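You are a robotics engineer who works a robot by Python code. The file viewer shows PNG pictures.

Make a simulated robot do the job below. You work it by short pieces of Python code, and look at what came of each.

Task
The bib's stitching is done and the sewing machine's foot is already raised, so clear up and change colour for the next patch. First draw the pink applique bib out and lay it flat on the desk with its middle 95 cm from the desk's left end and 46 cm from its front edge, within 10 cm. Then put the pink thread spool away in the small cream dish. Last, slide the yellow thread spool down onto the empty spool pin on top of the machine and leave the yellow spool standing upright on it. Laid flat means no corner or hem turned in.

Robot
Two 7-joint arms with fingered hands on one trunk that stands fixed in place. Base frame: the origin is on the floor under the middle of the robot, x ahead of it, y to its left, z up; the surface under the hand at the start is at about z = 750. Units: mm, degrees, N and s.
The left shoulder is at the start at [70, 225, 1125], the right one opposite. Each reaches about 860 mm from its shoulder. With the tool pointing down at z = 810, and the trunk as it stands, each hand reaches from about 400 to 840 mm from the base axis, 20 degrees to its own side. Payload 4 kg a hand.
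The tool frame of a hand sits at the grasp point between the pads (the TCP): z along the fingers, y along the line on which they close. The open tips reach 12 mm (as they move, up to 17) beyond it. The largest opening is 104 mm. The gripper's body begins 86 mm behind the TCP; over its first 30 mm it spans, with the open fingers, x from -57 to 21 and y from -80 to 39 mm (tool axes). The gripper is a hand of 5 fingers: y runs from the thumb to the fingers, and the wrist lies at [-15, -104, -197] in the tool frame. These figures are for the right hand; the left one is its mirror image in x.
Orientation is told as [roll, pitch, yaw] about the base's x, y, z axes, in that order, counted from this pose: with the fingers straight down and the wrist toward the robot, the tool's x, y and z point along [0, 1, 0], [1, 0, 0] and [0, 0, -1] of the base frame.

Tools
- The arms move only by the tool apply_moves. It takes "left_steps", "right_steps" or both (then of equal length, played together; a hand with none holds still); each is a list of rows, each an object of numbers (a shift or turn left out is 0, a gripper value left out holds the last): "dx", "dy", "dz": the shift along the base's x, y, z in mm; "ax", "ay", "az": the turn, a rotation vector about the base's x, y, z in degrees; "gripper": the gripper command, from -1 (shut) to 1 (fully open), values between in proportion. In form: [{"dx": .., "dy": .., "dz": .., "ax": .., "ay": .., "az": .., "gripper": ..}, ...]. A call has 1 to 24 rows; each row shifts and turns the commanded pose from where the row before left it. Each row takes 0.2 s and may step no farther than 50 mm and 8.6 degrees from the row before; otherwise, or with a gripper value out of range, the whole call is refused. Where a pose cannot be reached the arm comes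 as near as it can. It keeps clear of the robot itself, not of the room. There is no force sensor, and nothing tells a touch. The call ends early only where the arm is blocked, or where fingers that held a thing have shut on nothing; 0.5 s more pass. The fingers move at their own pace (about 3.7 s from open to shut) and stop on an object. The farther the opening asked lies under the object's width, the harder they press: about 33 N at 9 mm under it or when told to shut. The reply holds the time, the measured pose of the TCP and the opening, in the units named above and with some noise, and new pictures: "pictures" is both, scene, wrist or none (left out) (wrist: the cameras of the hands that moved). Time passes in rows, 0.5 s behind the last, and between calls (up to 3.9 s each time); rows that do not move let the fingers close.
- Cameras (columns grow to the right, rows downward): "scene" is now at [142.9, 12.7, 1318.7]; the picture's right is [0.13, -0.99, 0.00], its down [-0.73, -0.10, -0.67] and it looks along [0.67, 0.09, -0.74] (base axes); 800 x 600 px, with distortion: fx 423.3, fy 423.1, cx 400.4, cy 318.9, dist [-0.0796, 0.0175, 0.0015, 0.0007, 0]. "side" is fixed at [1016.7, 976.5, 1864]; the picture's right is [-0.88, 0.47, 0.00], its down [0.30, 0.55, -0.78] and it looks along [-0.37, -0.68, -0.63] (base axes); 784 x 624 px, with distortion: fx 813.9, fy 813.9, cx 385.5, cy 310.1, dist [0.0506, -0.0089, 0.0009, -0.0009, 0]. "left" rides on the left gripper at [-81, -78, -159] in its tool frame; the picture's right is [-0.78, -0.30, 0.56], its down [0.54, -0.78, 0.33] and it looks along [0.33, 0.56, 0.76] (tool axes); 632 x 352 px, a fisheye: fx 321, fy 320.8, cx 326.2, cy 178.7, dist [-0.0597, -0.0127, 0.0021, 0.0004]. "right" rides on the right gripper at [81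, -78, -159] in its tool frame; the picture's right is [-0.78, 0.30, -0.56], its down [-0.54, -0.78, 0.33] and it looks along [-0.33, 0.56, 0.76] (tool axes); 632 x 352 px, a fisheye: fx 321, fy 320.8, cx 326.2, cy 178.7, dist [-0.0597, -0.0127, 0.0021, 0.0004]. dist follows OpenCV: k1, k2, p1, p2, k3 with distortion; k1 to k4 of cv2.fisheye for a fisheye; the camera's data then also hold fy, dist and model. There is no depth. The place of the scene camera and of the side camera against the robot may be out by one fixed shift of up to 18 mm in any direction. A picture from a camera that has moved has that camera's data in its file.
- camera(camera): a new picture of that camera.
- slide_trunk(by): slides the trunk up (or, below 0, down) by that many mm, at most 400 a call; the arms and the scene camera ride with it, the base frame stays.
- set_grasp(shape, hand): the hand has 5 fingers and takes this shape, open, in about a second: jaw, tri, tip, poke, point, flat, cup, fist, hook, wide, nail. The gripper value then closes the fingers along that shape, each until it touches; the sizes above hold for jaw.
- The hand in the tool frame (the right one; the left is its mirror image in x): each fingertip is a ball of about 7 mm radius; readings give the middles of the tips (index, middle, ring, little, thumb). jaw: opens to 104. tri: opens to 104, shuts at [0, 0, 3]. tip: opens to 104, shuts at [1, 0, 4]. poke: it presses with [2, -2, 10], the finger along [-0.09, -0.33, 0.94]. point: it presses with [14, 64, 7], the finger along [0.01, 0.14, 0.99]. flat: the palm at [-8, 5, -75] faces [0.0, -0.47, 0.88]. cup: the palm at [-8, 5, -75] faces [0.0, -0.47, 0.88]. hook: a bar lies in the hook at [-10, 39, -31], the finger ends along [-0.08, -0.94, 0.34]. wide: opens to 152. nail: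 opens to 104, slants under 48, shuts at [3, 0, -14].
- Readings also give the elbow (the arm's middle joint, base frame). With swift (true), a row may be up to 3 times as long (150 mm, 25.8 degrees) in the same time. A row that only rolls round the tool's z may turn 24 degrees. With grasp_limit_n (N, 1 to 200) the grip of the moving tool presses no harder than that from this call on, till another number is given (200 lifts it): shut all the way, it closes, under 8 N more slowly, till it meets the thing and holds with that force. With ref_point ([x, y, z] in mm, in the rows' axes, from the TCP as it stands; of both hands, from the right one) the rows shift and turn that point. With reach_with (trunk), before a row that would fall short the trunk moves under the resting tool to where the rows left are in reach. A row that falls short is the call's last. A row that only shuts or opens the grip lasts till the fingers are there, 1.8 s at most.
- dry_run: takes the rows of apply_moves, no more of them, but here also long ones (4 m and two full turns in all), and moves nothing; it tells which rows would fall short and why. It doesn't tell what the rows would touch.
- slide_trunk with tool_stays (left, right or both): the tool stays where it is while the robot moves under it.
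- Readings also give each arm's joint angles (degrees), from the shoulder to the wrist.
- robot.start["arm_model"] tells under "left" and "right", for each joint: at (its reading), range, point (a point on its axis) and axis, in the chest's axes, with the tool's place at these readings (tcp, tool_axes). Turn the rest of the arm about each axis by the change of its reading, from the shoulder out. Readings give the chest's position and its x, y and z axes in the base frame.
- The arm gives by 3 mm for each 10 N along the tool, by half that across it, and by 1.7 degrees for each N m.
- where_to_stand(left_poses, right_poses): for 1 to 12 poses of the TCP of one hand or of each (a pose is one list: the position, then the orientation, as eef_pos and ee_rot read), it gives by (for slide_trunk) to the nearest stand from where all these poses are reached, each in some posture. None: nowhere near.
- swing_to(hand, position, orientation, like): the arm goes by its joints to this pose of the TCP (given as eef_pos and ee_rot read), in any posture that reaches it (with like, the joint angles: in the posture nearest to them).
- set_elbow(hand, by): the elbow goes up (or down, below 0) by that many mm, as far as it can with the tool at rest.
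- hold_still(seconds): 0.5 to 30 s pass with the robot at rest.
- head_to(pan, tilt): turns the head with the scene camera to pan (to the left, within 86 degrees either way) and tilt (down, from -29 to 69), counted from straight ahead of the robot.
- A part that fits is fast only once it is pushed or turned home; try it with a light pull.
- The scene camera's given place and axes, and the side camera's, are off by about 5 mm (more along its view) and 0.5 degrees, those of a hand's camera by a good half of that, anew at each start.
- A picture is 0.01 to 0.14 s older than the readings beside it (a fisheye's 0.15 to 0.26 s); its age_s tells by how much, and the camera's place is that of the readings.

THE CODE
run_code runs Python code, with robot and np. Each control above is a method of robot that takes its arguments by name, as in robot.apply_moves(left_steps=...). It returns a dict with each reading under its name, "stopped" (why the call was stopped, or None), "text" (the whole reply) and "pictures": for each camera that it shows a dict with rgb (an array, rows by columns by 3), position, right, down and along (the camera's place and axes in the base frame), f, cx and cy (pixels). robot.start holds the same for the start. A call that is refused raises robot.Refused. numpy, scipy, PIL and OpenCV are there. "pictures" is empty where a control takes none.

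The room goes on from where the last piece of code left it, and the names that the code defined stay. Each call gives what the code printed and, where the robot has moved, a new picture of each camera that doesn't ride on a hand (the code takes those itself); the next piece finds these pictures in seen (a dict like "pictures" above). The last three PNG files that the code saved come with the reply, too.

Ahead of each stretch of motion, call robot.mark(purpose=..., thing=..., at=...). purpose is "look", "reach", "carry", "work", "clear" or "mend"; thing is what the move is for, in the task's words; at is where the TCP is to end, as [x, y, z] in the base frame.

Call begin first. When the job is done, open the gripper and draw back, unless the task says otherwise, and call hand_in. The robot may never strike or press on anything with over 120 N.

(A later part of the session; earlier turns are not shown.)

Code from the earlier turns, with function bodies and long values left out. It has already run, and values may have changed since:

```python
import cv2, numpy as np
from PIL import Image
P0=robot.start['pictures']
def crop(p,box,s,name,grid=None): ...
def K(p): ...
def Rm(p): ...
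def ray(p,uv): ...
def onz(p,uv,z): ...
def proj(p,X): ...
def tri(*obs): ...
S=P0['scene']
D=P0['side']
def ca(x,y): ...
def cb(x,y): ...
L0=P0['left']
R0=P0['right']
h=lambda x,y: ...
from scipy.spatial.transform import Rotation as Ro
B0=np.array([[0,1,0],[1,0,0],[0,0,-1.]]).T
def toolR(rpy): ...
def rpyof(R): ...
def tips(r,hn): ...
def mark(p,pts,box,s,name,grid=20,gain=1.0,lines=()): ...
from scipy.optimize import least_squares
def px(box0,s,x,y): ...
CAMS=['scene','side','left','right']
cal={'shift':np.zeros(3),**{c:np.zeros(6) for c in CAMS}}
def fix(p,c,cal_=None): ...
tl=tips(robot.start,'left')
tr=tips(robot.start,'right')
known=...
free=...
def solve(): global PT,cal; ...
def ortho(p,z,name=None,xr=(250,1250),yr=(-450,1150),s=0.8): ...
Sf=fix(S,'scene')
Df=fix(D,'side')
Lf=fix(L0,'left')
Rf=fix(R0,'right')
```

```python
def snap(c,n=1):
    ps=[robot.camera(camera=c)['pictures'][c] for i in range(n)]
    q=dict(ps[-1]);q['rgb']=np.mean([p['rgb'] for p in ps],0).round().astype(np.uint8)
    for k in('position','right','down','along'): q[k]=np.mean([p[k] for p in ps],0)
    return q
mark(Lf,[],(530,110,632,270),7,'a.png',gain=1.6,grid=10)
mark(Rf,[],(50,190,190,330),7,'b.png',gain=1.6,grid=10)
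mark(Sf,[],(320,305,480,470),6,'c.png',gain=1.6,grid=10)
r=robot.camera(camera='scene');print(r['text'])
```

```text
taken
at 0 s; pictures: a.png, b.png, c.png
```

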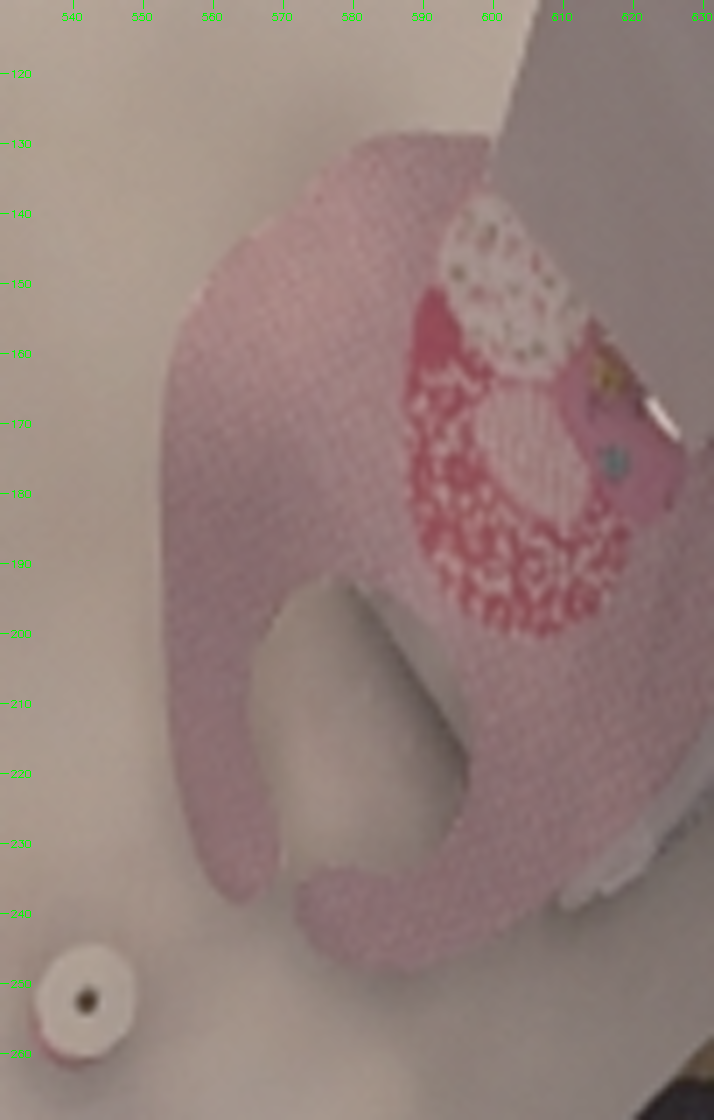

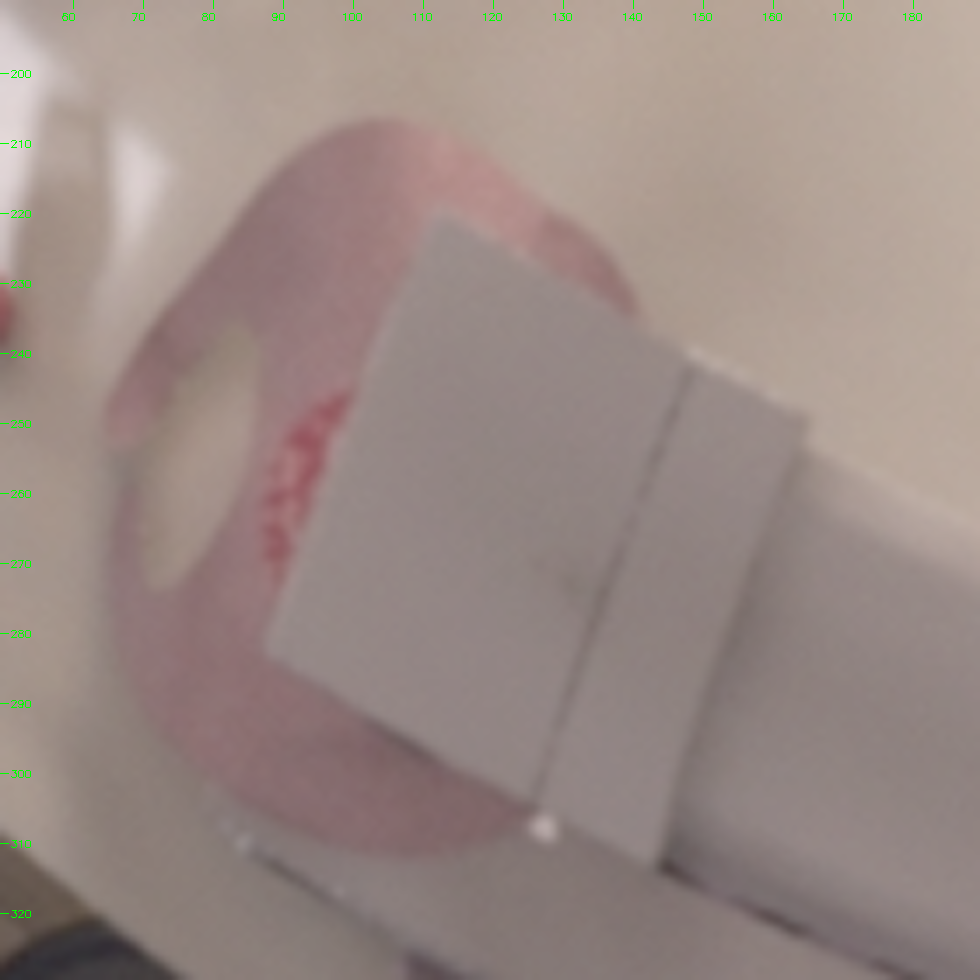

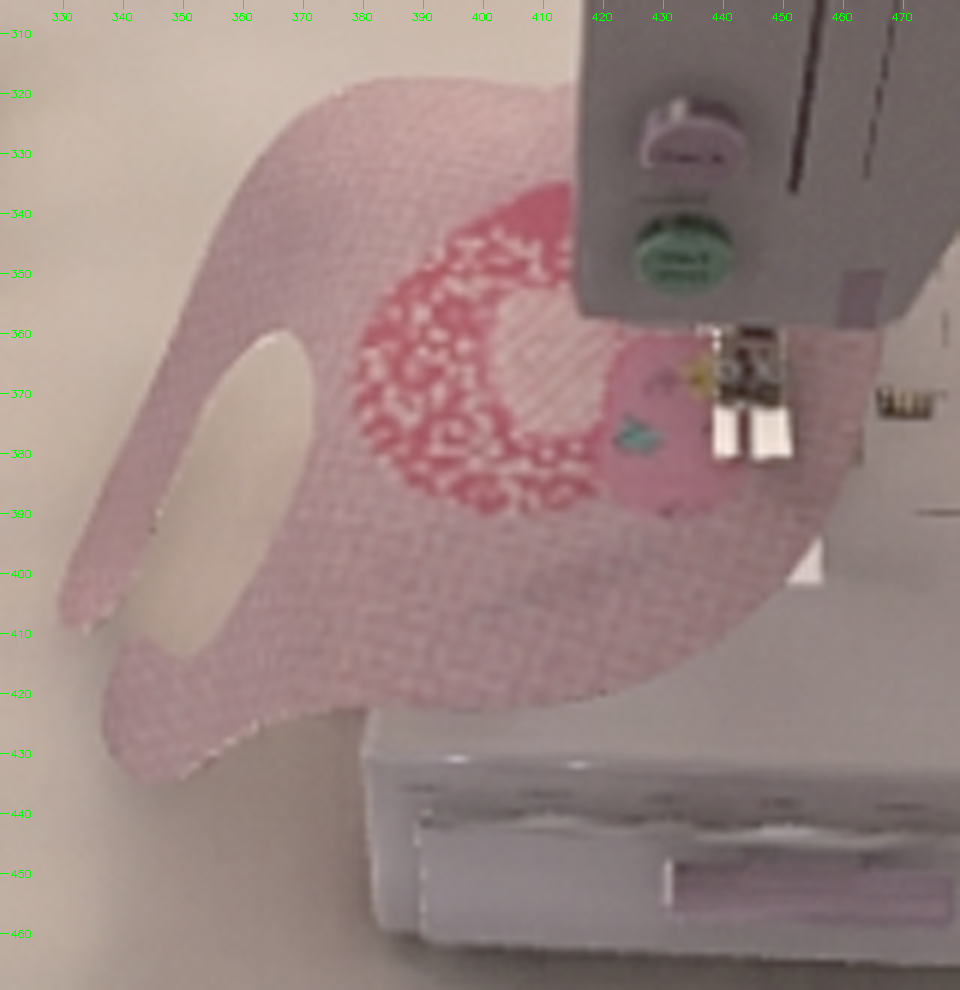

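```python
def poly(b,s,pts,step=0.25):
    a=np.array([px(b,s,*q) for q in pts]);d=np.r_[0,np.cumsum(np.linalg.norm(np.diff(a,axis=0),axis=1))]
    t=np.arange(0,d[-1],step);return np.c_[np.interp(t,d,a[:,0]),np.interp(t,d,a[:,1])]
from scipy.spatial import cKDTree
segs={
'back':{'S':[(575,85),(540,90),(480,80),(420,77),(370,82),(320,105),(280,142),(240,195),(205,265),(180,325),(140,410),(100,490),(68,560),(57,600),(65,628),(88,634)],
 'D':[(125,320),(124,360),(138,405),(165,448),(215,482),(270,515),(320,548),(370,578),(410,594),(450,597),(490,588),(508,568),(505,542)],
 'L':[(490,135),(420,130),(370,137),(335,162),(295,208),(250,240),(205,290),(175,345),(162,420),(160,520),(165,620),(170,740),(185,830),(210,888),(240,905),(270,890),(280,860)],
 'R':[(640,318),(610,265),(570,222),(530,200),(480,155),(430,125),(385,118),(340,130),(290,165),(240,220),(190,280),(140,340),(108,400),(105,435)]},
'front':{'S':[(125,640),(105,690),(102,735),(120,768),(155,782),(195,770),(235,740),(280,718),(330,708),(380,706),(450,708),(520,708),(590,698),(660,673),(720,635),(785,580),(830,520),(860,450),(878,380),(882,330)],
 'D':[(505,540),(530,538),(548,520),(558,470),(562,420),(555,350),(540,295),(515,255),(480,222),(440,200),(390,185),(350,183)],
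 'L':[(295,890),(300,925),(330,955),(380,970),(430,965),(490,940),(560,890),(620,830),(680,755),(712,700)],
 'R':[(115,460),(108,540),(112,620),(130,690),(170,755),(230,805),(300,838),(380,856),(450,848),(525,812)]},
'hole':{'S':[(115,610),(145,555),(160,505),(185,450),(215,385),(250,340),(282,328),(305,350),(315,410),(305,480),(275,550),(240,610),(210,650),(180,658),(145,637)],
 'D':[(490,528),(450,532),(410,528),(380,505),(364,465),(364,415),(385,375),(420,352),(455,350),(485,368),(505,400),(512,445),(502,495),(500,525)],
 'L':[(275,820),(255,765),(247,700),(260,640),(295,595),(335,577),(385,590),(430,630),(462,690),(470,770),(455,830),(420,870),(370,872),(320,872)],
 'R':[(135,445),(165,400),(205,350),(240,320),(260,335),(260,400),(240,480),(205,550),(170,590),(148,585),(140,520)]}}
vs={'S':(Sf,(320,305),6),'D':(Df,(320,300),4),'L':(Lf,(530,110),7),'R':(Rf,(50,190),7)}
edge={}
for n,sg in segs.items():
    T={k:cKDTree(poly(vs[k][1],vs[k][2],sg[k])) for k in sg}
    out=[]
    for uv in poly(vs['D'][1],vs['D'][2],sg['D'],7):
        zs=np.arange(748,860,.5);X=np.array([onz(Df,uv,z) for z in zs])
        c=sum(np.minimum(T[k].query(proj(vs[k][0],X))[0],4)**2 for k in 'SLR')
        i=c.argmin();out.append(np.r_[X[i],c[i]])
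    edge[n]=np.array(out);print(n);print(edge[n].round(1))
print('bed FL bottom',onz(Sf,px((320,305),6,380,930),755),'left side bottom',onz(Df,cb(370,465),755),onz(Df,cb(505,402),755))
print('bed top corner',tri((Sf,px((320,305),6,365,755)),(Lf,px((530,110),7,565,905))))
print('head FL top',tri((Sf,(419,271)),(Df,px((270,170),6,890,633)),(Rf,px((50,190),7,262,652))))
print('head FL bottom',tri((Sf,px((320,305),6,580,315)),(Df,cb(385,148))))
# lamp
mark(Df,[],(240,230,400,400),5,'a.png')
mark(Sf,[],(160,0,340,60),6,'b.png')
mark(Lf,[],(230,0,390,70),6,'c.png')
```

```text
back
[[560.5  14.1 846.   16.8]
 [566.3  24.8 840.5  16.9]
 [569.2  34.7 833.5  16.4]
 [570.9  45.9 827.5   0.5]
 [571.2  60.3 825.5   0.6]
 [571.5  75.9 825.5   0.7]
 [567.8  90.8 827.5   0.5]
 [562.7 102.5 826.    0.2]
 [555.6 111.2 821.5   0. ]
 [547.8 118.6 815.5   0.1]
 [539.6 125.  808.    0.4]
 [530.8 130.  798.5   0.4]
 [521.4 134.6 788.5   0.4]
 [511.9 139.5 779.    0.4]
 [501.8 144.2 770.    0.4]
 [491.2 149.2 762.5   0.4]
 [479.2 153.2 758.    0.3]
 [466.5 156.1 755.    0.2]
 [453.2 157.7 753.5   0.3]
 [441.2 154.  757.    0.3]]
front
[[433.4 138.9 756.5   7. ]
 [418.9 139.2 752.    1.3]
 [406.5 133.7 754.5   1.1]
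 [399.9 127.  763.    0.2]
 [394.2 120.8 772.5   0.4]
 [389.6 114.3 782.5   0.2]
 [386.4 107.6 793.    0.1]
 [384.7 101.3 804.5   0.4]
 [383.1  95.  816.    0.1]
 [383.   87.4 826.5   0.5]
 [382.1  78.6 835.5   0.9]
 [382.7  66.4 840.5   2.6]
 [383.1  52.3 843.    3.2]
 [384.8  37.1 843.5   1.2]
 [388.6  22.8 843.5   0.1]
 [394.4  10.3 844.5  16.1]
 [402.6  -0.5 844.5  16.3]
 [412.1  -9.4 846.   17.6]
 [422.6 -17.5 845.   18.6]]
hole
[[441.8 138.6 768.5  16.2]
 [454.5 135.3 770.    0.3]
 [467.6 132.7 774.5   0.2]
 [479.5 128.9 780.    0.1]
 [488.  123.3 790.    0.7]
 [491.7 117.7 802.    0.2]
 [492.3 111.2 813.    0.4]
 [488.6 104.4 822.5   0.5]
 [481.3  96.5 828.5   0.5]
 [473.2  93.6 837.5   0.5]
 [459.7  89.5 838.    0.1]
 [446.2  88.5 837.5   0.2]
 [432.8  90.4 833.    0.4]
 [422.7  95.3 823.5   0.2]
 [416.9 100.8 811.5   1.1]
 [414.5 106.4 799.    1.3]
 [417.  114.8 790.    0.1]
 [423.  121.7 781.5   0. ]
 [427.8 125.9 770.    3.8]
 [437.5 140.  770.   22.2]]
bed FL bottom [372.61  62.97 755.  ] left side bottom [463.28  68.52 755.  ] [386.64  63.38 755.  ]
bed top corner (array([381.9,  72.9, 809.3]), [8.4, 8.4])
head FL top (array([ 436.6,   29.6, 1045. ]), [0.7, 0.5, 0.9])
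head FL bottom (array([437.4,  28.8, 908.7]), [0.7, 0.7])
at 0 s; pictures: a.png, b.png, c.png
```

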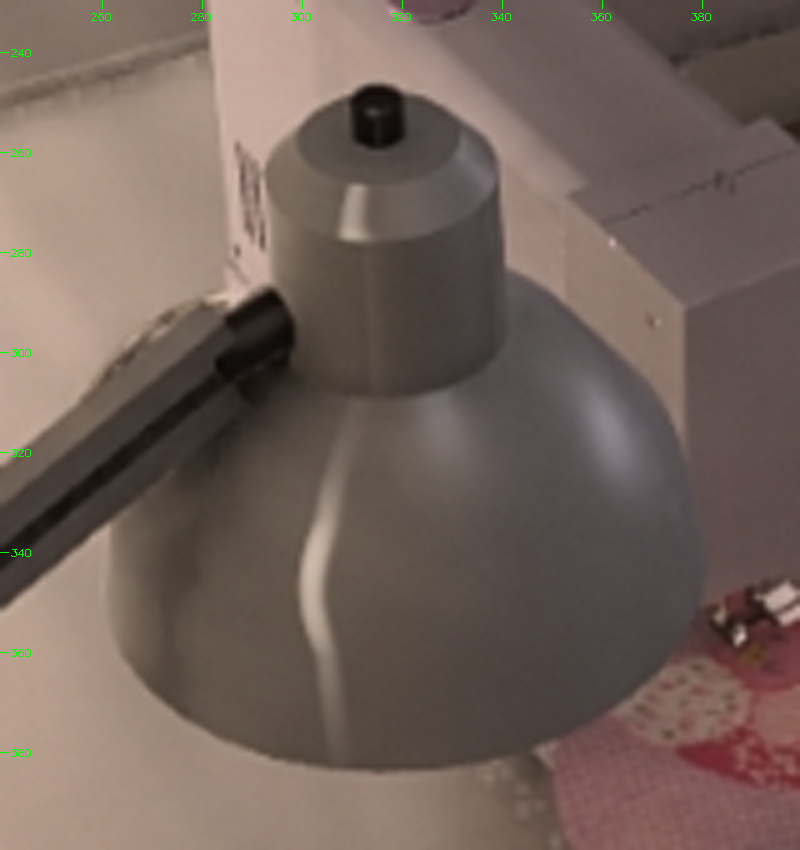

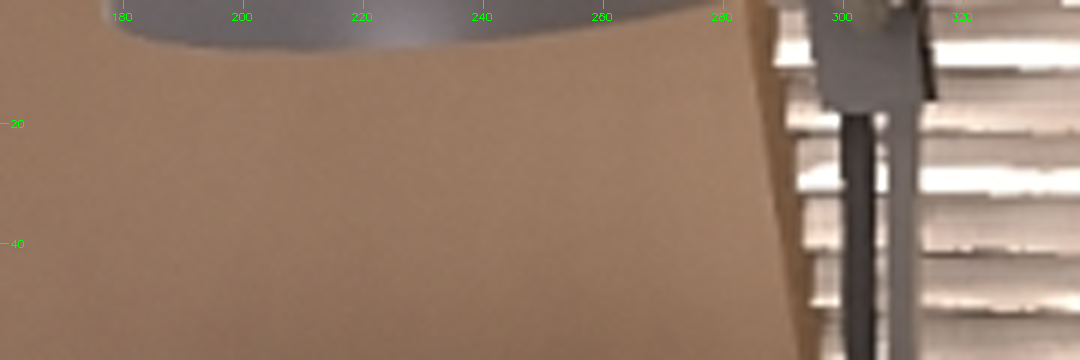

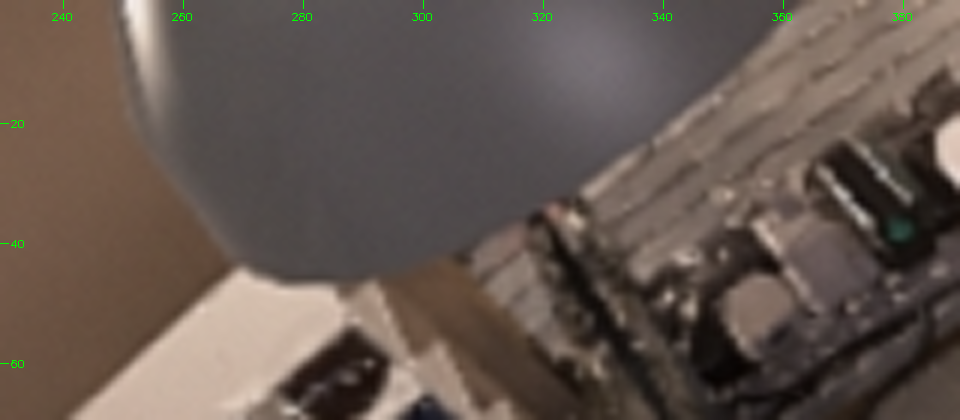

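```python
print('lamp',tri((Df,(320,343)),(Sf,(232,-1))))
def onplane(p,uv,X0,n):
    d=ray(p,uv);o=p['position'];return o+d*((np.array(X0)-o)@n)/(d@n)
T0=np.array(robot.start['right_eef_pos']);RR=toolR([0,0,0])
for nm,q,xo in [('th tip',(622,487),0),('th ip',(603,423),0),('th mcp',(563,335),2),('th base',(520,185),5),('ix tip',(229,597),6),('dip',(238,540),7),('pip',(267,450),9),('mcp',(312,275),12)]:
    X=onplane(Df,px((250,50),6,*q),T0+RR[:,0]*xo,RR[:,0]);print(nm,(X-T0)@RR)
for nm,q,q2 in [('th tip',(622,487),(566,662)),('th ip',(603,423),(596,640)),('th mcp',(563,335),(672,597)),('ix tip',(229,597),(672,325))]:
    X,e=tri((Df,px((250,50),6,*q)),(Rf,h(*q2)));print(nm,(X-T0)@RR,e)
AM=robot.start['arm_model']
def fk(hn,q,chest=(0.9,0.3,1125.1)):
    m=AM[hn];R=np.eye(3);t=np.zeros(3);pts=[]
    for i in range(7):
        p=np.array(m['point'][i]);a=np.array(m['axis'][i]);a=a/np.linalg.norm(a)
        pts.append(R@p+t)
        Ri=Ro.from_rotvec(a*np.radians(q[i]-m['at'][i])).as_matrix()
        t=t+R@(p-Ri@p);R=R@Ri
    return R@np.array(m['tcp'])+t+chest,R@np.array(m['tool_axes']).T,np.array(pts)+chest
def ik(hn,X,R,q0,chest=(0.9,0.3,1125.1)):
    m=AM[hn];lo,hi=np.array(m['range']).T;q0=np.clip(q0,lo+1,hi-1)
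    def f(q):
        x,r,_=fk(hn,q,chest);return np.r_[x-X,Ro.from_matrix(r@R.T).as_rotvec()*300,(q-q0)*0.01]
    s=least_squares(f,q0,bounds=(lo,hi));return s.x,np.linalg.norm(s.fun[:6])
print(fk('left',robot.start['left_joint angles']))
```

```text
lamp (array([ 727.6,  294.1, 1214.7]), [3.7, 3.7])
th tip [ -0.   -58.47   0.63]
th ip [ -0.   -53.37 -19.  ]
th mcp [  2.   -41.61 -47.17]
th base [  5.   -29.63 -91.31]
ix tip [ 6.   58.08  1.62]
dip [  7.    54.71 -14.16]
pip [  9.    45.68 -37.91]
mcp [ 12.    31.36 -82.91]
th tip [  0.1 -59.2   1.1] [0.8, 0.8]
th ip [  4.4 -52.6 -20.4] [1.3, 1.3]
th mcp [  4.6 -41.4 -47.6] [1.1, 1.1]
ix tip [ 7.4 59.   0.3] [0.6, 0.6]
(array([ 489.42,  366.04, 1211.8 ]), array([[-0.,  1.,  0.],
       [ 1.,  0., -0.],
       [-0.,  0., -1.]]), array([[  70.7 ,  155.2 , 1125.2 ],
       [  70.7 ,  225.2 , 1125.2 ],
       [ 123.35,  308.93, 1128.23],
       [ 255.34,  498.1 , 1151.99],
       [ 304.77,  471.45, 1236.15],
       [ 384.85,  381.05, 1408.96],
       [ 417.96,  381.05, 1365.07]]))
at 0 s; pictures: none, as the robot has not moved
```

```python
def handpts(w):
    t=np.clip(w/104,0,1);P=[]
    def chain(a,b,rad,tag):
        c=np.array(a,float)*(1-t)+np.array(b,float)*t
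        for i in range(len(c)-1):
            for u in np.linspace(0,1,6): P.append(np.r_[c[i]*(1-u)+c[i+1]*u,rad[i]*(1-u)+rad[i+1]*u,tag])
    chain([(0,-8,3),(-3,-22,-14),(-4,-35,-44),(-5,-30,-91)],[(0,-60,2),(-4,-53,-20),(-5,-42,-47),(-5,-30,-91)],[8,10,11,15],0)
    for x0,x1,dz in[(-6,-12,0),(11,9,0),(27,28,-4),(42,47,-16)]:
        chain([(x0,7,4+dz),(x0,18,-9+dz),((x0+x1)/2,31,-36+dz/2),(x1,31,-83)],[(x0,59,3+dz),(x0,57,-14+dz),((x0+x1)/2,50,-38+dz/2),(x1,31,-83)],[7,8,10,12],1)
        chain([(x1,31,-83),(x1*.7+4,-45,-125)],[(x1,31,-83),(x1*.7+4,-45,-125)],[14,20],2)
    chain([(15,-55,-135),(15,-104,-197)],[(15,-55,-135),(15,-104,-197)],[38,45],3)
    P.append([-81,-78,-159,28,4])
    return np.array(P)
yawM=np.radians(4.1);MR=np.array([[np.cos(yawM),np.sin(yawM),0],[-np.sin(yawM),np.cos(yawM),0],[0,0,1]]);MO=np.array([372,63.5,0])
def sdbox(X,lo,hi):
    q=np.maximum(np.array(lo)-X,X-np.array(hi));return np.linalg.norm(np.maximum(q,0),axis=-1)+np.minimum(q.max(-1),0)
def sdcyl(X,c,r,z0,z1):
    q=np.c_[np.linalg.norm(X[:,:2]-c,axis=1)-r,np.maximum(z0-X[:,2],X[:,2]-z1)];return np.linalg.norm(np.maximum(q,0),axis=-1)+np.minimum(q.max(-1),0)
OB={'bed':lambda X:sdbox((X-MO)@MR.T,(-3,-400,750),(175,0,842)),
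'head':lambda X:sdbox((X-MO)@MR.T,(45,-400,900),(155,-36,1046)),
'desk':lambda X:sdbox(X,(303,-1060,700),(1090,1060,751)),
'pink':lambda X:sdcyl(X,(442,210.5),14,750,795),'yel':lambda X:sdcyl(X,(603,241.4),14,750,795),
'dish':lambda X:sdcyl(X,(548,372),51,750,773),'lamp':lambda X:sdcyl(X,(728,294),75,1205,1380),
'stand':lambda X:sdbox(X,(790,385,750),(1050,660,1020))}
def clear(X,R,w,q=None,chest=(0.9,0.3,1125.1)):
    H=handpts(w);W=np.array(X)+H[:,:3]@R.T;rad=H[:,3]
    if q is not None:
        pts=fk('left',q,chest)[2];fa=np.array([pts[3]*(1-u)+pts[5]*u for u in np.linspace(0,1,10)])
        W=np.r_[W,fa];rad=np.r_[rad,np.full(10,52)]
    return {k:int(round((f(W)-rad).min())) for k,f in OB.items()}
def mkR(az,el,spin):
    # heading az (left +), tool z el below horizontal, spin: + turns finger side toward the left
    return Ro.from_euler('z',az,degrees=True).as_matrix()@Ro.from_euler('y',-(90-el),degrees=True).as_matrix()@Ro.from_euler('z',spin,degrees=True).as_matrix()@B0
nC=np.array([0,.85,.53]);sC=np.array([0,.53,-.85])
G=np.array([401,101,808.])
qs=np.array([20,40,-30,110,60,-30,20.])
for az in(-20,-35,-50):
  for el in(20,35):
    for sp in(30,50,70):
        R=mkR(az,el,sp);q,e=ik('left',G,R,qs)
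        print(az,el,sp,'mis',round(np.degrees(np.arccos(R[:,1]@nC))),'a',round(np.degrees(np.arctan2(R[:,2]@sC,R[0,2]))),'wr',(G+R@[15,-104,-197]).round(),q.round(),round(e,1),{k:v for k,v in clear(G,R,28,q).items() if v<45})
```

```text
-20 20 30 mis 42 a 8 wr [182. 139. 784.] [-34.   7. -21. 117.  38.  28. -17.] 0.0 {'bed': 18, 'desk': 29}
-20 20 50 mis 30 a 8 wr [178. 108. 802.] [-38.  -6. -19. 119.  45.  24. -14.] 0.0 {'bed': 11, 'desk': 35}
-20 20 70 mis 28 a 8 wr [179.  83. 829.] [-44. -22. -16. 122.  49.  16. -12.] 0.0 {'bed': 5, 'desk': 24}
-20 35 30 mis 51 a 24 wr [183. 139. 841.] [-14.  34. -50. 128. -77. -55. 111.] 0.0 {'bed': 20, 'desk': 32}
-20 35 50 mis 38 a 24 wr [183. 106. 857.] [-19.  23. -46. 128. -73. -60. 114.] 0.0 {'bed': 11, 'desk': 36}
-20 35 70 mis 33 a 24 wr [191.  79. 880.] [-23.  11. -41. 130. -69. -64. 117.] 0.0 {'bed': 5, 'desk': 31}
-35 20 30 mis 51 a 0 wr [200. 194. 784.] [-29.  23. -24. 118.  41.  25.  -5.] 0.0 {'bed': 21, 'desk': 21}
-35 20 50 mis 42 a 0 wr [187. 165. 802.] [-35.   8. -17. 121.  46.  15.  -3.] 0.0 {'bed': 16, 'desk': 30, 'pink': 39}
-35 20 70 mis 40 a 0 wr [182. 141. 829.] [-33.  12. -25. 126.  97.  27. -38.] 0.0 {'bed': 11, 'desk': 24, 'pink': 44}
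-35 35 30 mis 61 a 20 wr [201. 194. 841.] [-35.   9. -12. 129.  30.  -5.  -5.] 0.0 {'bed': 23, 'desk': 32}
-35 35 50 mis 51 a 20 wr [192. 162. 857.] [-39. -10.  -8. 131.  23. -13.   3.] 0.0 {'bed': 18, 'desk': 36, 'pink': 43}
-35 35 70 mis 45 a 20 wr [192. 134. 880.] [-42. -23. -10. 134.  -2. -21.  31.] 0.0 {'bed': 13, 'desk': 31}
-50 20 30 mis 59 a -9 wr [231. 243. 784.] [-19.  41. -33. 115.  42.  29.   8.] 0.0 {'bed': 23, 'desk': 12, 'pink': 40}
-50 20 50 mis 53 a -9 wr [211. 218. 802.] [-28.  28. -22. 121.  50.  15.   8.] 0.0 {'bed': 19, 'desk': 24, 'pink': 27}
-50 20 70 mis 53 a -9 wr [200. 196. 829.] [-23.  36. -34. 126. 107.  30. -28.] 0.0 {'bed': 15, 'desk': 24, 'pink': 29}
-50 35 30 mis 71 a 16 wr [231. 242. 841.] [-26.  33. -18. 126.  42.  -1.   2.] 0.0 {'bed': 19, 'desk': 32}
-50 35 50 mis 63 a 16 wr [215. 214. 857.] [-33.  12.  -9. 131.  33. -17.  11.] 0.0 {'bed': 22, 'desk': 36, 'pink': 35}
-50 35 70 mis 58 a 16 wr [208. 187. 880.] [-35.  -6.  -6. 135.  19. -30.  25.] 0.0 {'bed': 17, 'desk': 31, 'pink': 31}
at 0 s; pictures: none, as the robot has not moved
```

```python
from scipy.interpolate import PchipInterpolator, CubicSpline
from scipy.spatial.transform import RotationSpline, Slerp
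cmd={hn:[np.array(robot.start[hn+'_eef_pos'],float),toolR([0,0,0]),1.0] for hn in('left','right')}
gw=lambda w:w/52-1
def plan(hn,wps,v=40,wv=7,n=None,ease=(2.5,2.5),start=None):
    st=start or cmd[hn]
    Xs=[st[0]];Rs=[st[1]];gs=[st[2]]
    for wp in wps:
        Xs.append(np.array(wp[0],float));Rs.append(Rs[-1] if len(wp)<2 or wp[1] is None else wp[1]);gs.append(gs[-1] if len(wp)<3 or wp[2] is None else wp[2])
    Xs=np.array(Xs);rr=Ro.from_matrix(np.array(Rs))
    d=np.maximum(np.linalg.norm(np.diff(Xs,axis=0),axis=1)/v,np.degrees((rr[1:]*rr[:-1].inv()).magnitude())/wv)+1e-6
    s=np.r_[0,np.cumsum(d)]
    N=n or max(1,int(np.ceil(s[-1]+sum(ease)/2)))
    tt=np.arange(N)+.5;vel=np.minimum(1,np.minimum(tt/max(ease[0],.01),(N-tt)/max(ease[1],.01)))
    u=np.r_[0,np.cumsum(vel)]/vel.sum()*s[-1];u=np.clip(u,0,s[-1])
    X=PchipInterpolator(s,Xs)(u);Q=Slerp(s,rr)(u);g=np.interp(u,s,gs)
    rows=[]
    for i in range(N):
        dx=X[i+1]-X[i];a=(Q[i+1]*Q[i].inv()).as_rotvec(degrees=True)
        rows.append(dict(zip(['dx','dy','dz','ax','ay','az','gripper'],[round(float(z),3) for z in(*dx,*a,g[i+1])])))
    return dict(hn=hn,rows=rows,X=X,R=Q.as_matrix(),g=g,end=[X[-1],Q[-1].as_matrix(),g[-1]])
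def check(pl,skip=()):
    m={}
    for i,(X,R,g) in enumerate(zip(pl['X'],pl['R'],pl['g'])):
        for k,c in clear(X,R,(g+1)*52).items():
            if k not in skip and c<m.get(k,(1e9,))[0]: m[k]=(c,i)
    r=pl['rows'];print(len(r),'rows; max',max(np.linalg.norm([a['dx'],a['dy'],a['dz']]) for a in r).round(1),max(np.linalg.norm([a['ax'],a['ay'],a['az']]) for a in r).round(1),m)
def go(*pls,**kw):
    global last
    last=robot.apply_moves(**{p['hn']+'_steps':p['rows'] for p in pls},**kw)
    for p in pls:
        hn=p['hn'];cmd[hn]=list(p['end'])
        print(hn,'cmd',cmd[hn][0],rpyof(cmd[hn][1]),'\n  is',last[hn+'_eef_pos'],last[hn+'_ee_rot'],'w',last[hn+'_gripper_width'],'q',last[hn+'_joint angles'],'elbow',last[hn+'_elbow'])
    print('stopped',last['stopped'],'t',last['clock'],'chest',last.get('chest position'))
    return last
G=np.array([403,98,813.]);RG=mkR(-25,25,45)
print(RG,rpyof(RG),clear(G,RG,30))
PRE=G+[-45,5,3]
p1=plan('left',[((385,190,960),Slerp([0,1],Ro.from_matrix([B0,RG]))(.75).as_matrix(),gw(45)),(PRE,RG,gw(30))]);check(p1)
print(robot.dry_run(left_steps=p1['rows']+[{'dx':45,'dy':-5,'dz':-3}])['text'])
```

```text
[[ 0.03  0.57  0.82]
 [ 0.77  0.51 -0.38]
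 [-0.64  0.64 -0.42]] [-56.6  -39.86  42.09] {'bed': 12, 'head': 93, 'desk': 38, 'pink': 51, 'yel': 197, 'dish': 205, 'lamp': 449, 'stand': 445}
15 rows; max 39.7 6.1 {'bed': (27, 15), 'head': (102, 13), 'desk': (41, 15), 'pink': (77, 13), 'yel': (225, 12), 'dish': (219, 12), 'lamp': (109, 0), 'stand': (300, 0)}
left hand would fall short: row 6, 7, 8, 9, 10, 11, 12, 13, 14, 15 (row 6: joint 4 at its end (1 is at the shoulder); short by 27.0 mm and 4.0 degrees; another posture of the arm reaches the last pose; with reach_with the robot looks for a place from which the rows are in reach)
left fingertips at the last pose, as now bent (base frame): [[438.0, 123.0, 852.0], [440.0, 136.0, 841.0], [438.0, 151.0, 833.0], [421.0, 168.0, 829.0], [371.0, 67.0, 774.0]]
at 0 s; pictures: scene, side
```

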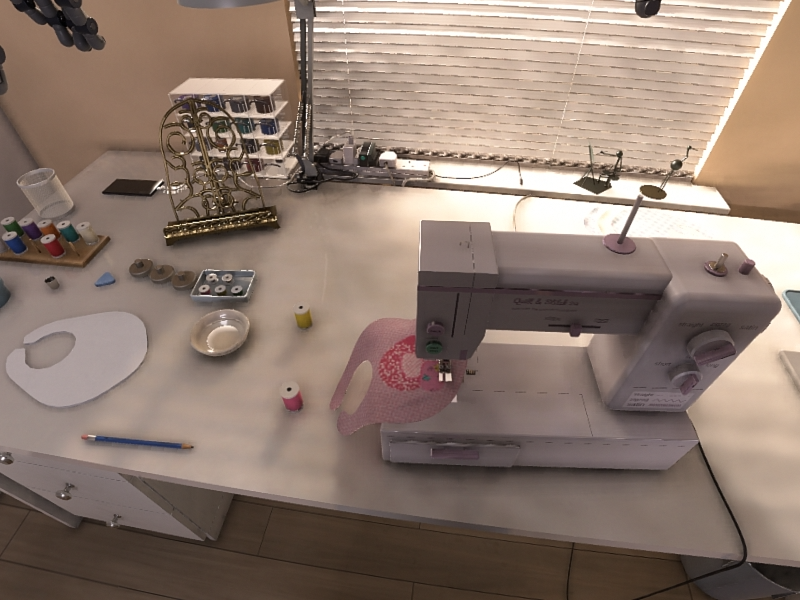

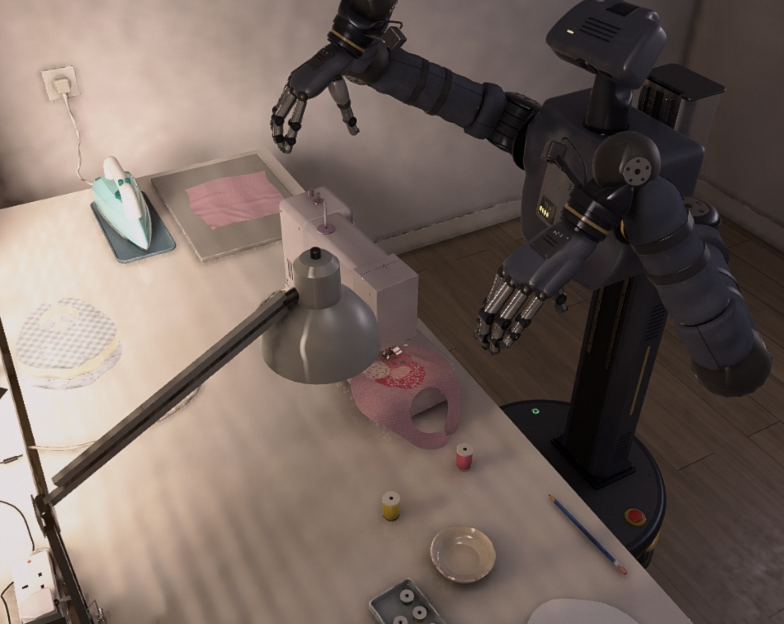

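```python
poses=[(PRE,RG),(G,RG),((440,160,950),mkR(-25,30,25)),((490,170,1020),mkR(-20,38,10)),((790,120,950),mkR(-10,50,0)),((680,180,775),mkR(-10,60,0)),((442,210,780),mkR(0,90,0)),((548,372,790),mkR(0,90,0)),((603,241,780),mkR(-20,90,0)),((512,-174,1140),mkR(-50,90,0)),((512,-174,1075),mkR(-50,90,0))]
print(robot.where_to_stand(left_poses=[[float(a) for a in(*X,*rpyof(R))] for X,R in poses])['text'])
for up in(150,200):
    ch=(0.9,0.3,1125+up);q=np.array([0,30,-30,100,50,-20,0.]);print(up)
    for X,R in poses:
        q,e=ik('left',np.array(X),R,q,ch);pts=fk('left',q,ch)[2]
        print(X,q.round(),round(e,1),'d',np.linalg.norm(pts[5]-pts[1]).round(),'elbow',pts[3].round())
```

```text
by: 200.0
150
[358. 103. 816.] [-32.  10. -27.  94.  43.  44.  -2.] 0.0 d 466.0 elbow [-86. 276. 988.]
[403.  98. 813.] [-26.   8. -26.  91.  44.  40.  -3.] 0.0 d 478.0 elbow [-55. 263. 972.]
(440, 160, 950) [-30.  13.  -8. 121.  40.   6. -12.] 0.0 d 351.0 elbow [-75. 297. 987.]
(490, 170, 1020) [-18.   8.  -1. 131.  27. -25. -10.] 0.0 d 303.0 elbow [-11. 270. 958.]
(790, 120, 950) [ 36.  -4.  -3.  60.  13. -20. -14.] 0.0 d 574.0 elbow [ 280.  199. 1020.]
(680, 180, 775) [ 19.   7. -12.  61.  23. -12. -14.] 0.0 d 572.0 elbow [198. 261. 972.]
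(442, 210, 780) [-11.   1.  -1. 110.   0. -62.   1.] 0.0 d 400.0 elbow [ 28. 231. 947.]
(548, 372, 790) [  9.  17.   9.  85.  23. -61. -12.] 0.0 d 498.0 elbow [139. 327. 968.]
(603, 241, 780) [ 20.  11.  -3.  74.  25. -59. -24.] 0.0 d 535.0 elbow [199. 286. 977.]
(512, -174, 1140) [  54.  -23.  -33.   85.   20. -102.    3.] 0.0 d 498.0 elbow [ 324.   86. 1114.]
(512, -174, 1075) [ 47. -20. -37.  86.  18. -96.   2.] 0.0 d 494.0 elbow [ 304.  102. 1076.]
200
[358. 103. 816.] [-26.  10. -30.  81.  41.  51.   4.] 0.0 d 514.0 elbow [ -57.  273. 1024.]
[403.  98. 813.] [-20.   8. -29.  77.  42.  48.   3.] 0.0 d 526.0 elbow [ -25.  262. 1011.]
(440, 160, 950) [-28.  18. -14. 111.  40.  17.  -9.] 0.0 d 396.0 elbow [ -59.  321. 1037.]
(490, 170, 1020) [-20.  11.  -4. 123.  29. -14. -11.] 0.0 d 341.0 elbow [ -22.  289. 1014.]
(790, 120, 950) [ 37.  -3.  -7.  50.  19. -10. -17.] 0.0 d 597.0 elbow [ 283.  208. 1072.]
(680, 180, 775) [ 25.   9. -23.  45.  27.   1.  -8.] 0.0 d 606.0 elbow [ 223.  270. 1035.]
(442, 210, 780) [-11.   6.  -6. 101.   0. -53.   8.] 0.0 d 438.0 elbow [ 30. 259. 999.]
(548, 372, 790) [  9.  22.   1.  76.  26. -50.  -8.] 0.0 d 529.0 elbow [ 138.  348. 1025.]
(603, 241, 780) [ 21.  14. -10.  64.  30. -48. -23.] 0.0 d 564.0 elbow [ 204.  301. 1032.]
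(512, -174, 1140) [ 47. -22. -34.  86.  16. -98.   0.] 0.0 d 495.0 elbow [ 304.   92. 1132.]
(512, -174, 1075) [ 40. -19. -37.  85.  15. -90.  -1.] 0.0 d 497.0 elbow [ 282.  107. 1100.]
at 0 s; pictures: scene, side
```

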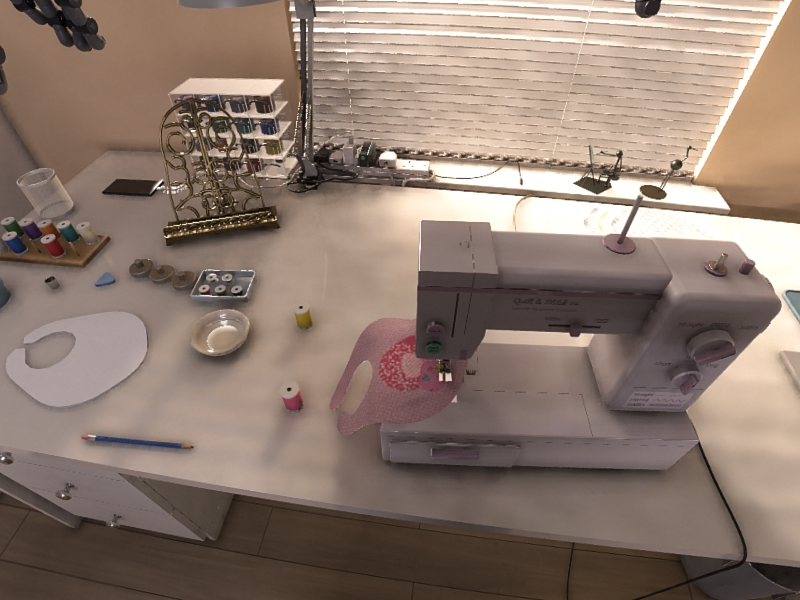

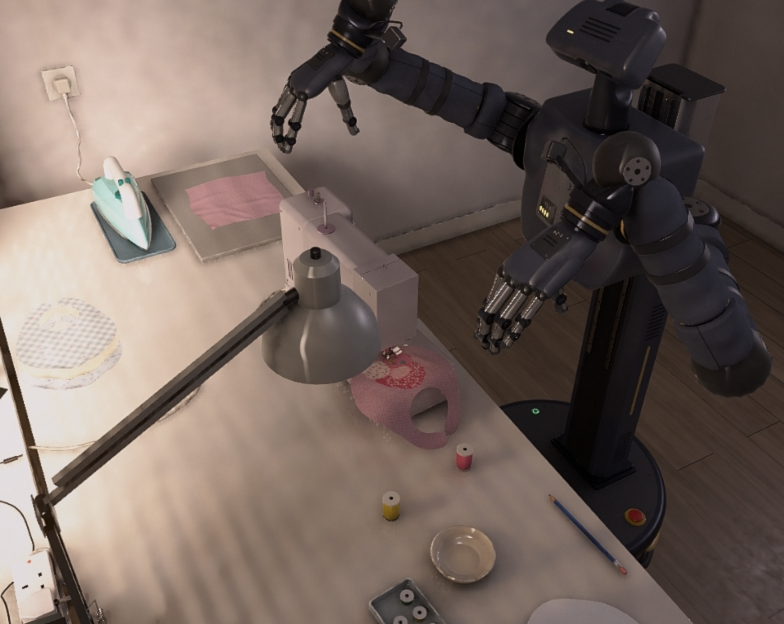

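```python
S0a=snap('scene',6);D0a=snap('side',6);R0a=snap('right',6);L0a=snap('left',6)
robot.mark(purpose='reach',thing='pink applique bib',at=G.tolist())
last=robot.slide_trunk(by=200,tool_stays='left');print(last['text'])
sl=lambda A,B,t:Slerp([0,1],Ro.from_matrix([A,B]))(t).as_matrix()
p1=plan('left',[((420,205,960),sl(B0,RG,.62),gw(45)),(PRE,RG,gw(30))]);check(p1)
print(robot.dry_run(left_steps=p1['rows']+[{'dx':45,'dy':-5,'dz':-3}])['text'])
mark(R0a,[],(230,280,320,345),10,'a.png',grid=10)
```

```text
clock: 3.4
left_eef_pos: [489.1, 366.7, 1209.5]
left_ee_rot: [0.0, -0.1, 0.0]
left_gripper_width: 103.7
left_shape: jaw
left_fingertips: [[-6.3, 57.3, 3.4], [10.9, 59.0, 4.0], [28.2, 59.6, -0.1], [43.0, 57.7, -17.9], [0.1, -59.1, 2.0]]
left_joint angles: [57.6, 78.0, -37.8, 118.8, 71.9, -81.2, 36.1]
left_elbow: [146.6, 546.8, 1295.0]
right_eef_pos: [543.6, -110.5, 1457.6]
right_ee_rot: [0.0, 0.0, 0.0]
right_gripper_width: 103.8
right_shape: jaw
right_fingertips: [[6.5, 58.0, 2.1], [-11.0, 58.9, 3.7], [-28.1, 59.0, 0.2], [-43.4, 57.3, -19.2], [-0.4, -58.6, 2.0]]
right_joint angles: [115.3, 25.7, -64.4, 83.7, -103.3, 108.7, -126.6]
right_elbow: [344.7, -352.0, 1463.8]
trunk travel left (down, up): [-820.0, 120.0]
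chest position: [-0.4, -0.3, 1325.0]
chest axes: [[1.0, 0.0, 0.0], [0.0, 1.0, -0.0001], [0.0, 0.0001, 1.0]]
head pan, tilt: [7.8, 47.8]
15 rows; max 39.3 5.4 {'bed': (27, 15), 'head': (102, 13), 'desk': (41, 15), 'pink': (69, 13), 'yel': (201, 11), 'dish': (199, 11), 'lamp': (109, 0), 'stand': (290, 3)}
every row is in reach
left fingertips at the last pose, as now bent (base frame): [[438.0, 122.0, 852.0], [440.0, 136.0, 842.0], [438.0, 151.0, 833.0], [421.0, 168.0, 829.0], [371.0, 67.0, 774.0]]
at 3 s; pictures: scene, side, a.png
```

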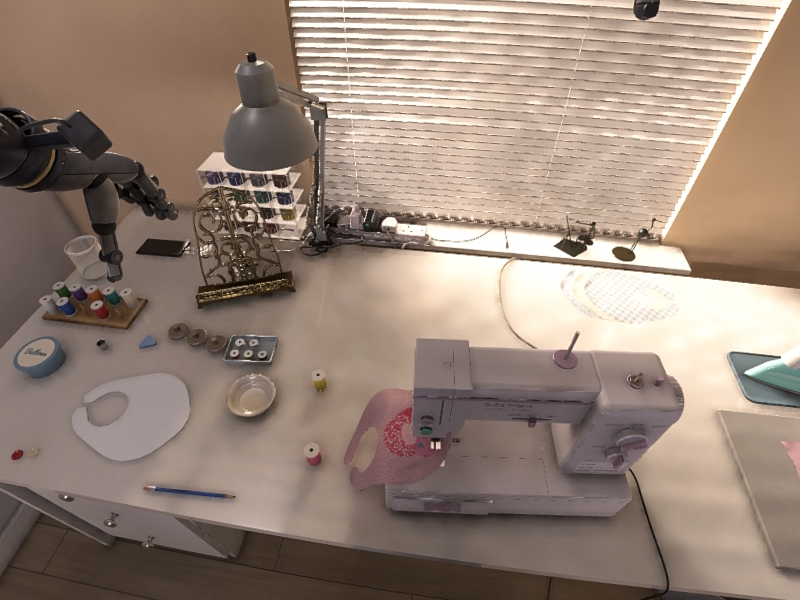

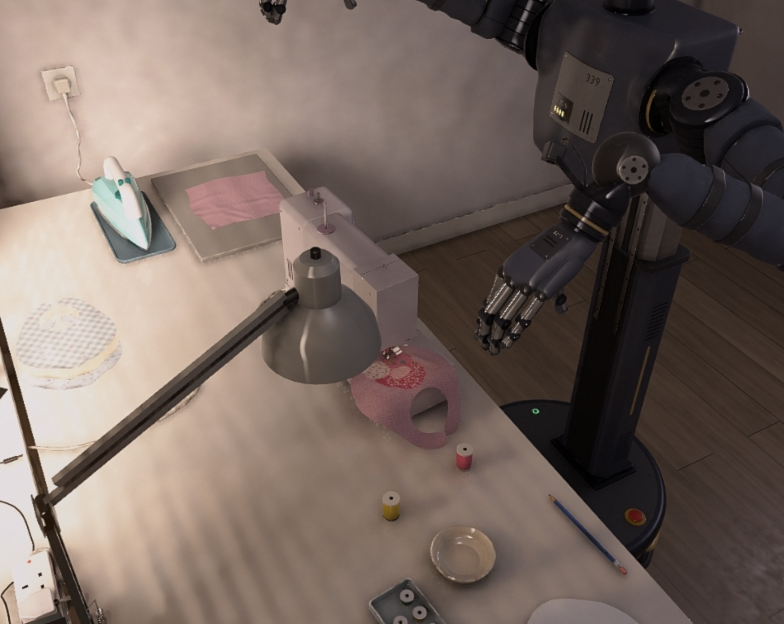

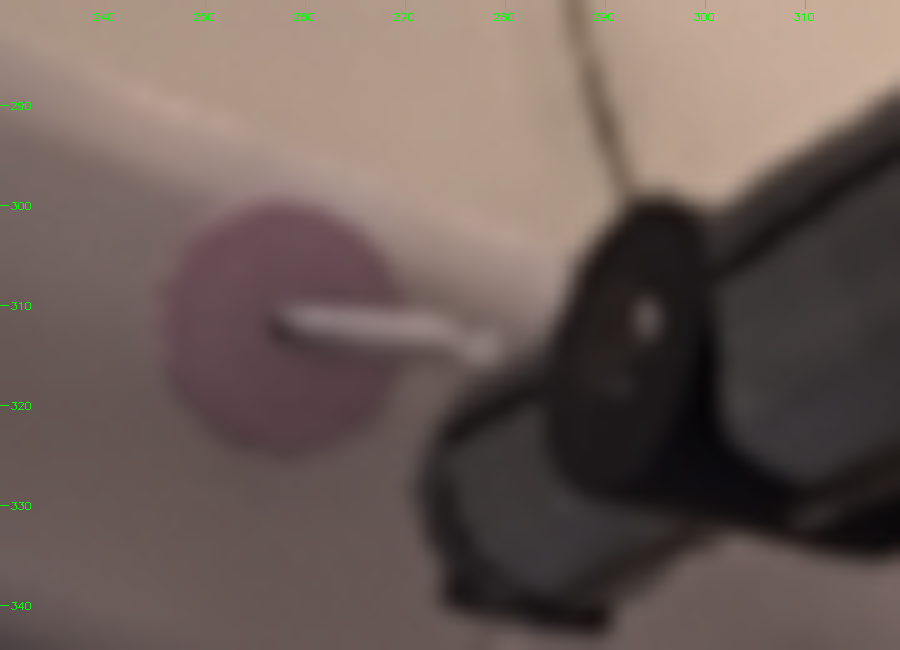

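```python
S1a=snap('scene',6);R1a=snap('right',6)
cmd['left'][0]=np.array(last['left_eef_pos']);cmd['right'][0]=np.array(last['right_eef_pos'])
p1=plan('left',[((420,205,960),sl(B0,RG,.62),gw(36)),(PRE,RG,gw(30))])
robot.mark(purpose='reach',thing='pink applique bib',at=G.tolist())
go(p1);print(last['left_fingertips'])
L2=snap('left',4);S2=snap('scene',3);D2=snap('side',3)
lines=[edge['front'][1:15,:3],edge['hole'][1:-1,:3],edge['back'][3:,:3]]
mark(fix(L2,'left'),np.r_[tips(last,'left'),[G]],(0,0,632,352),2,'a.png',gain=1.5,grid=50,lines=lines)
mark(fix(S2,'scene'),np.r_[tips(last,'left'),[G]],(280,380,460,560),5,'b.png',gain=1.5,lines=lines)
mark(fix(D2,'side'),np.r_[tips(last,'left'),[G]],(340,320,540,480),5,'c.png',gain=1.5,lines=lines)
```

```text
left cmd [358. 103. 816.] [-56.6  -39.86  42.09] 
  is [357.1, 101.9, 818.6] [-56.8, -40.2, 42.3] w 30.4 q [-3.2, 27.4, -73.1, 80.8, -97.8, -77.3, 168.2] elbow [59.1, 362.6, 1025.9]
stopped None t 6.7 chest [-0.5, -0.5, 1325.1]
[[-5.3, 21.7, 3.5], [11.2, 22.0, 2.9], [27.3, 23.2, 0.2], [42.7, 25.1, -12.2], [0.6, -22.9, 3.4]]
at 7 s; pictures: scene, side, a.png, b.png, c.png
```

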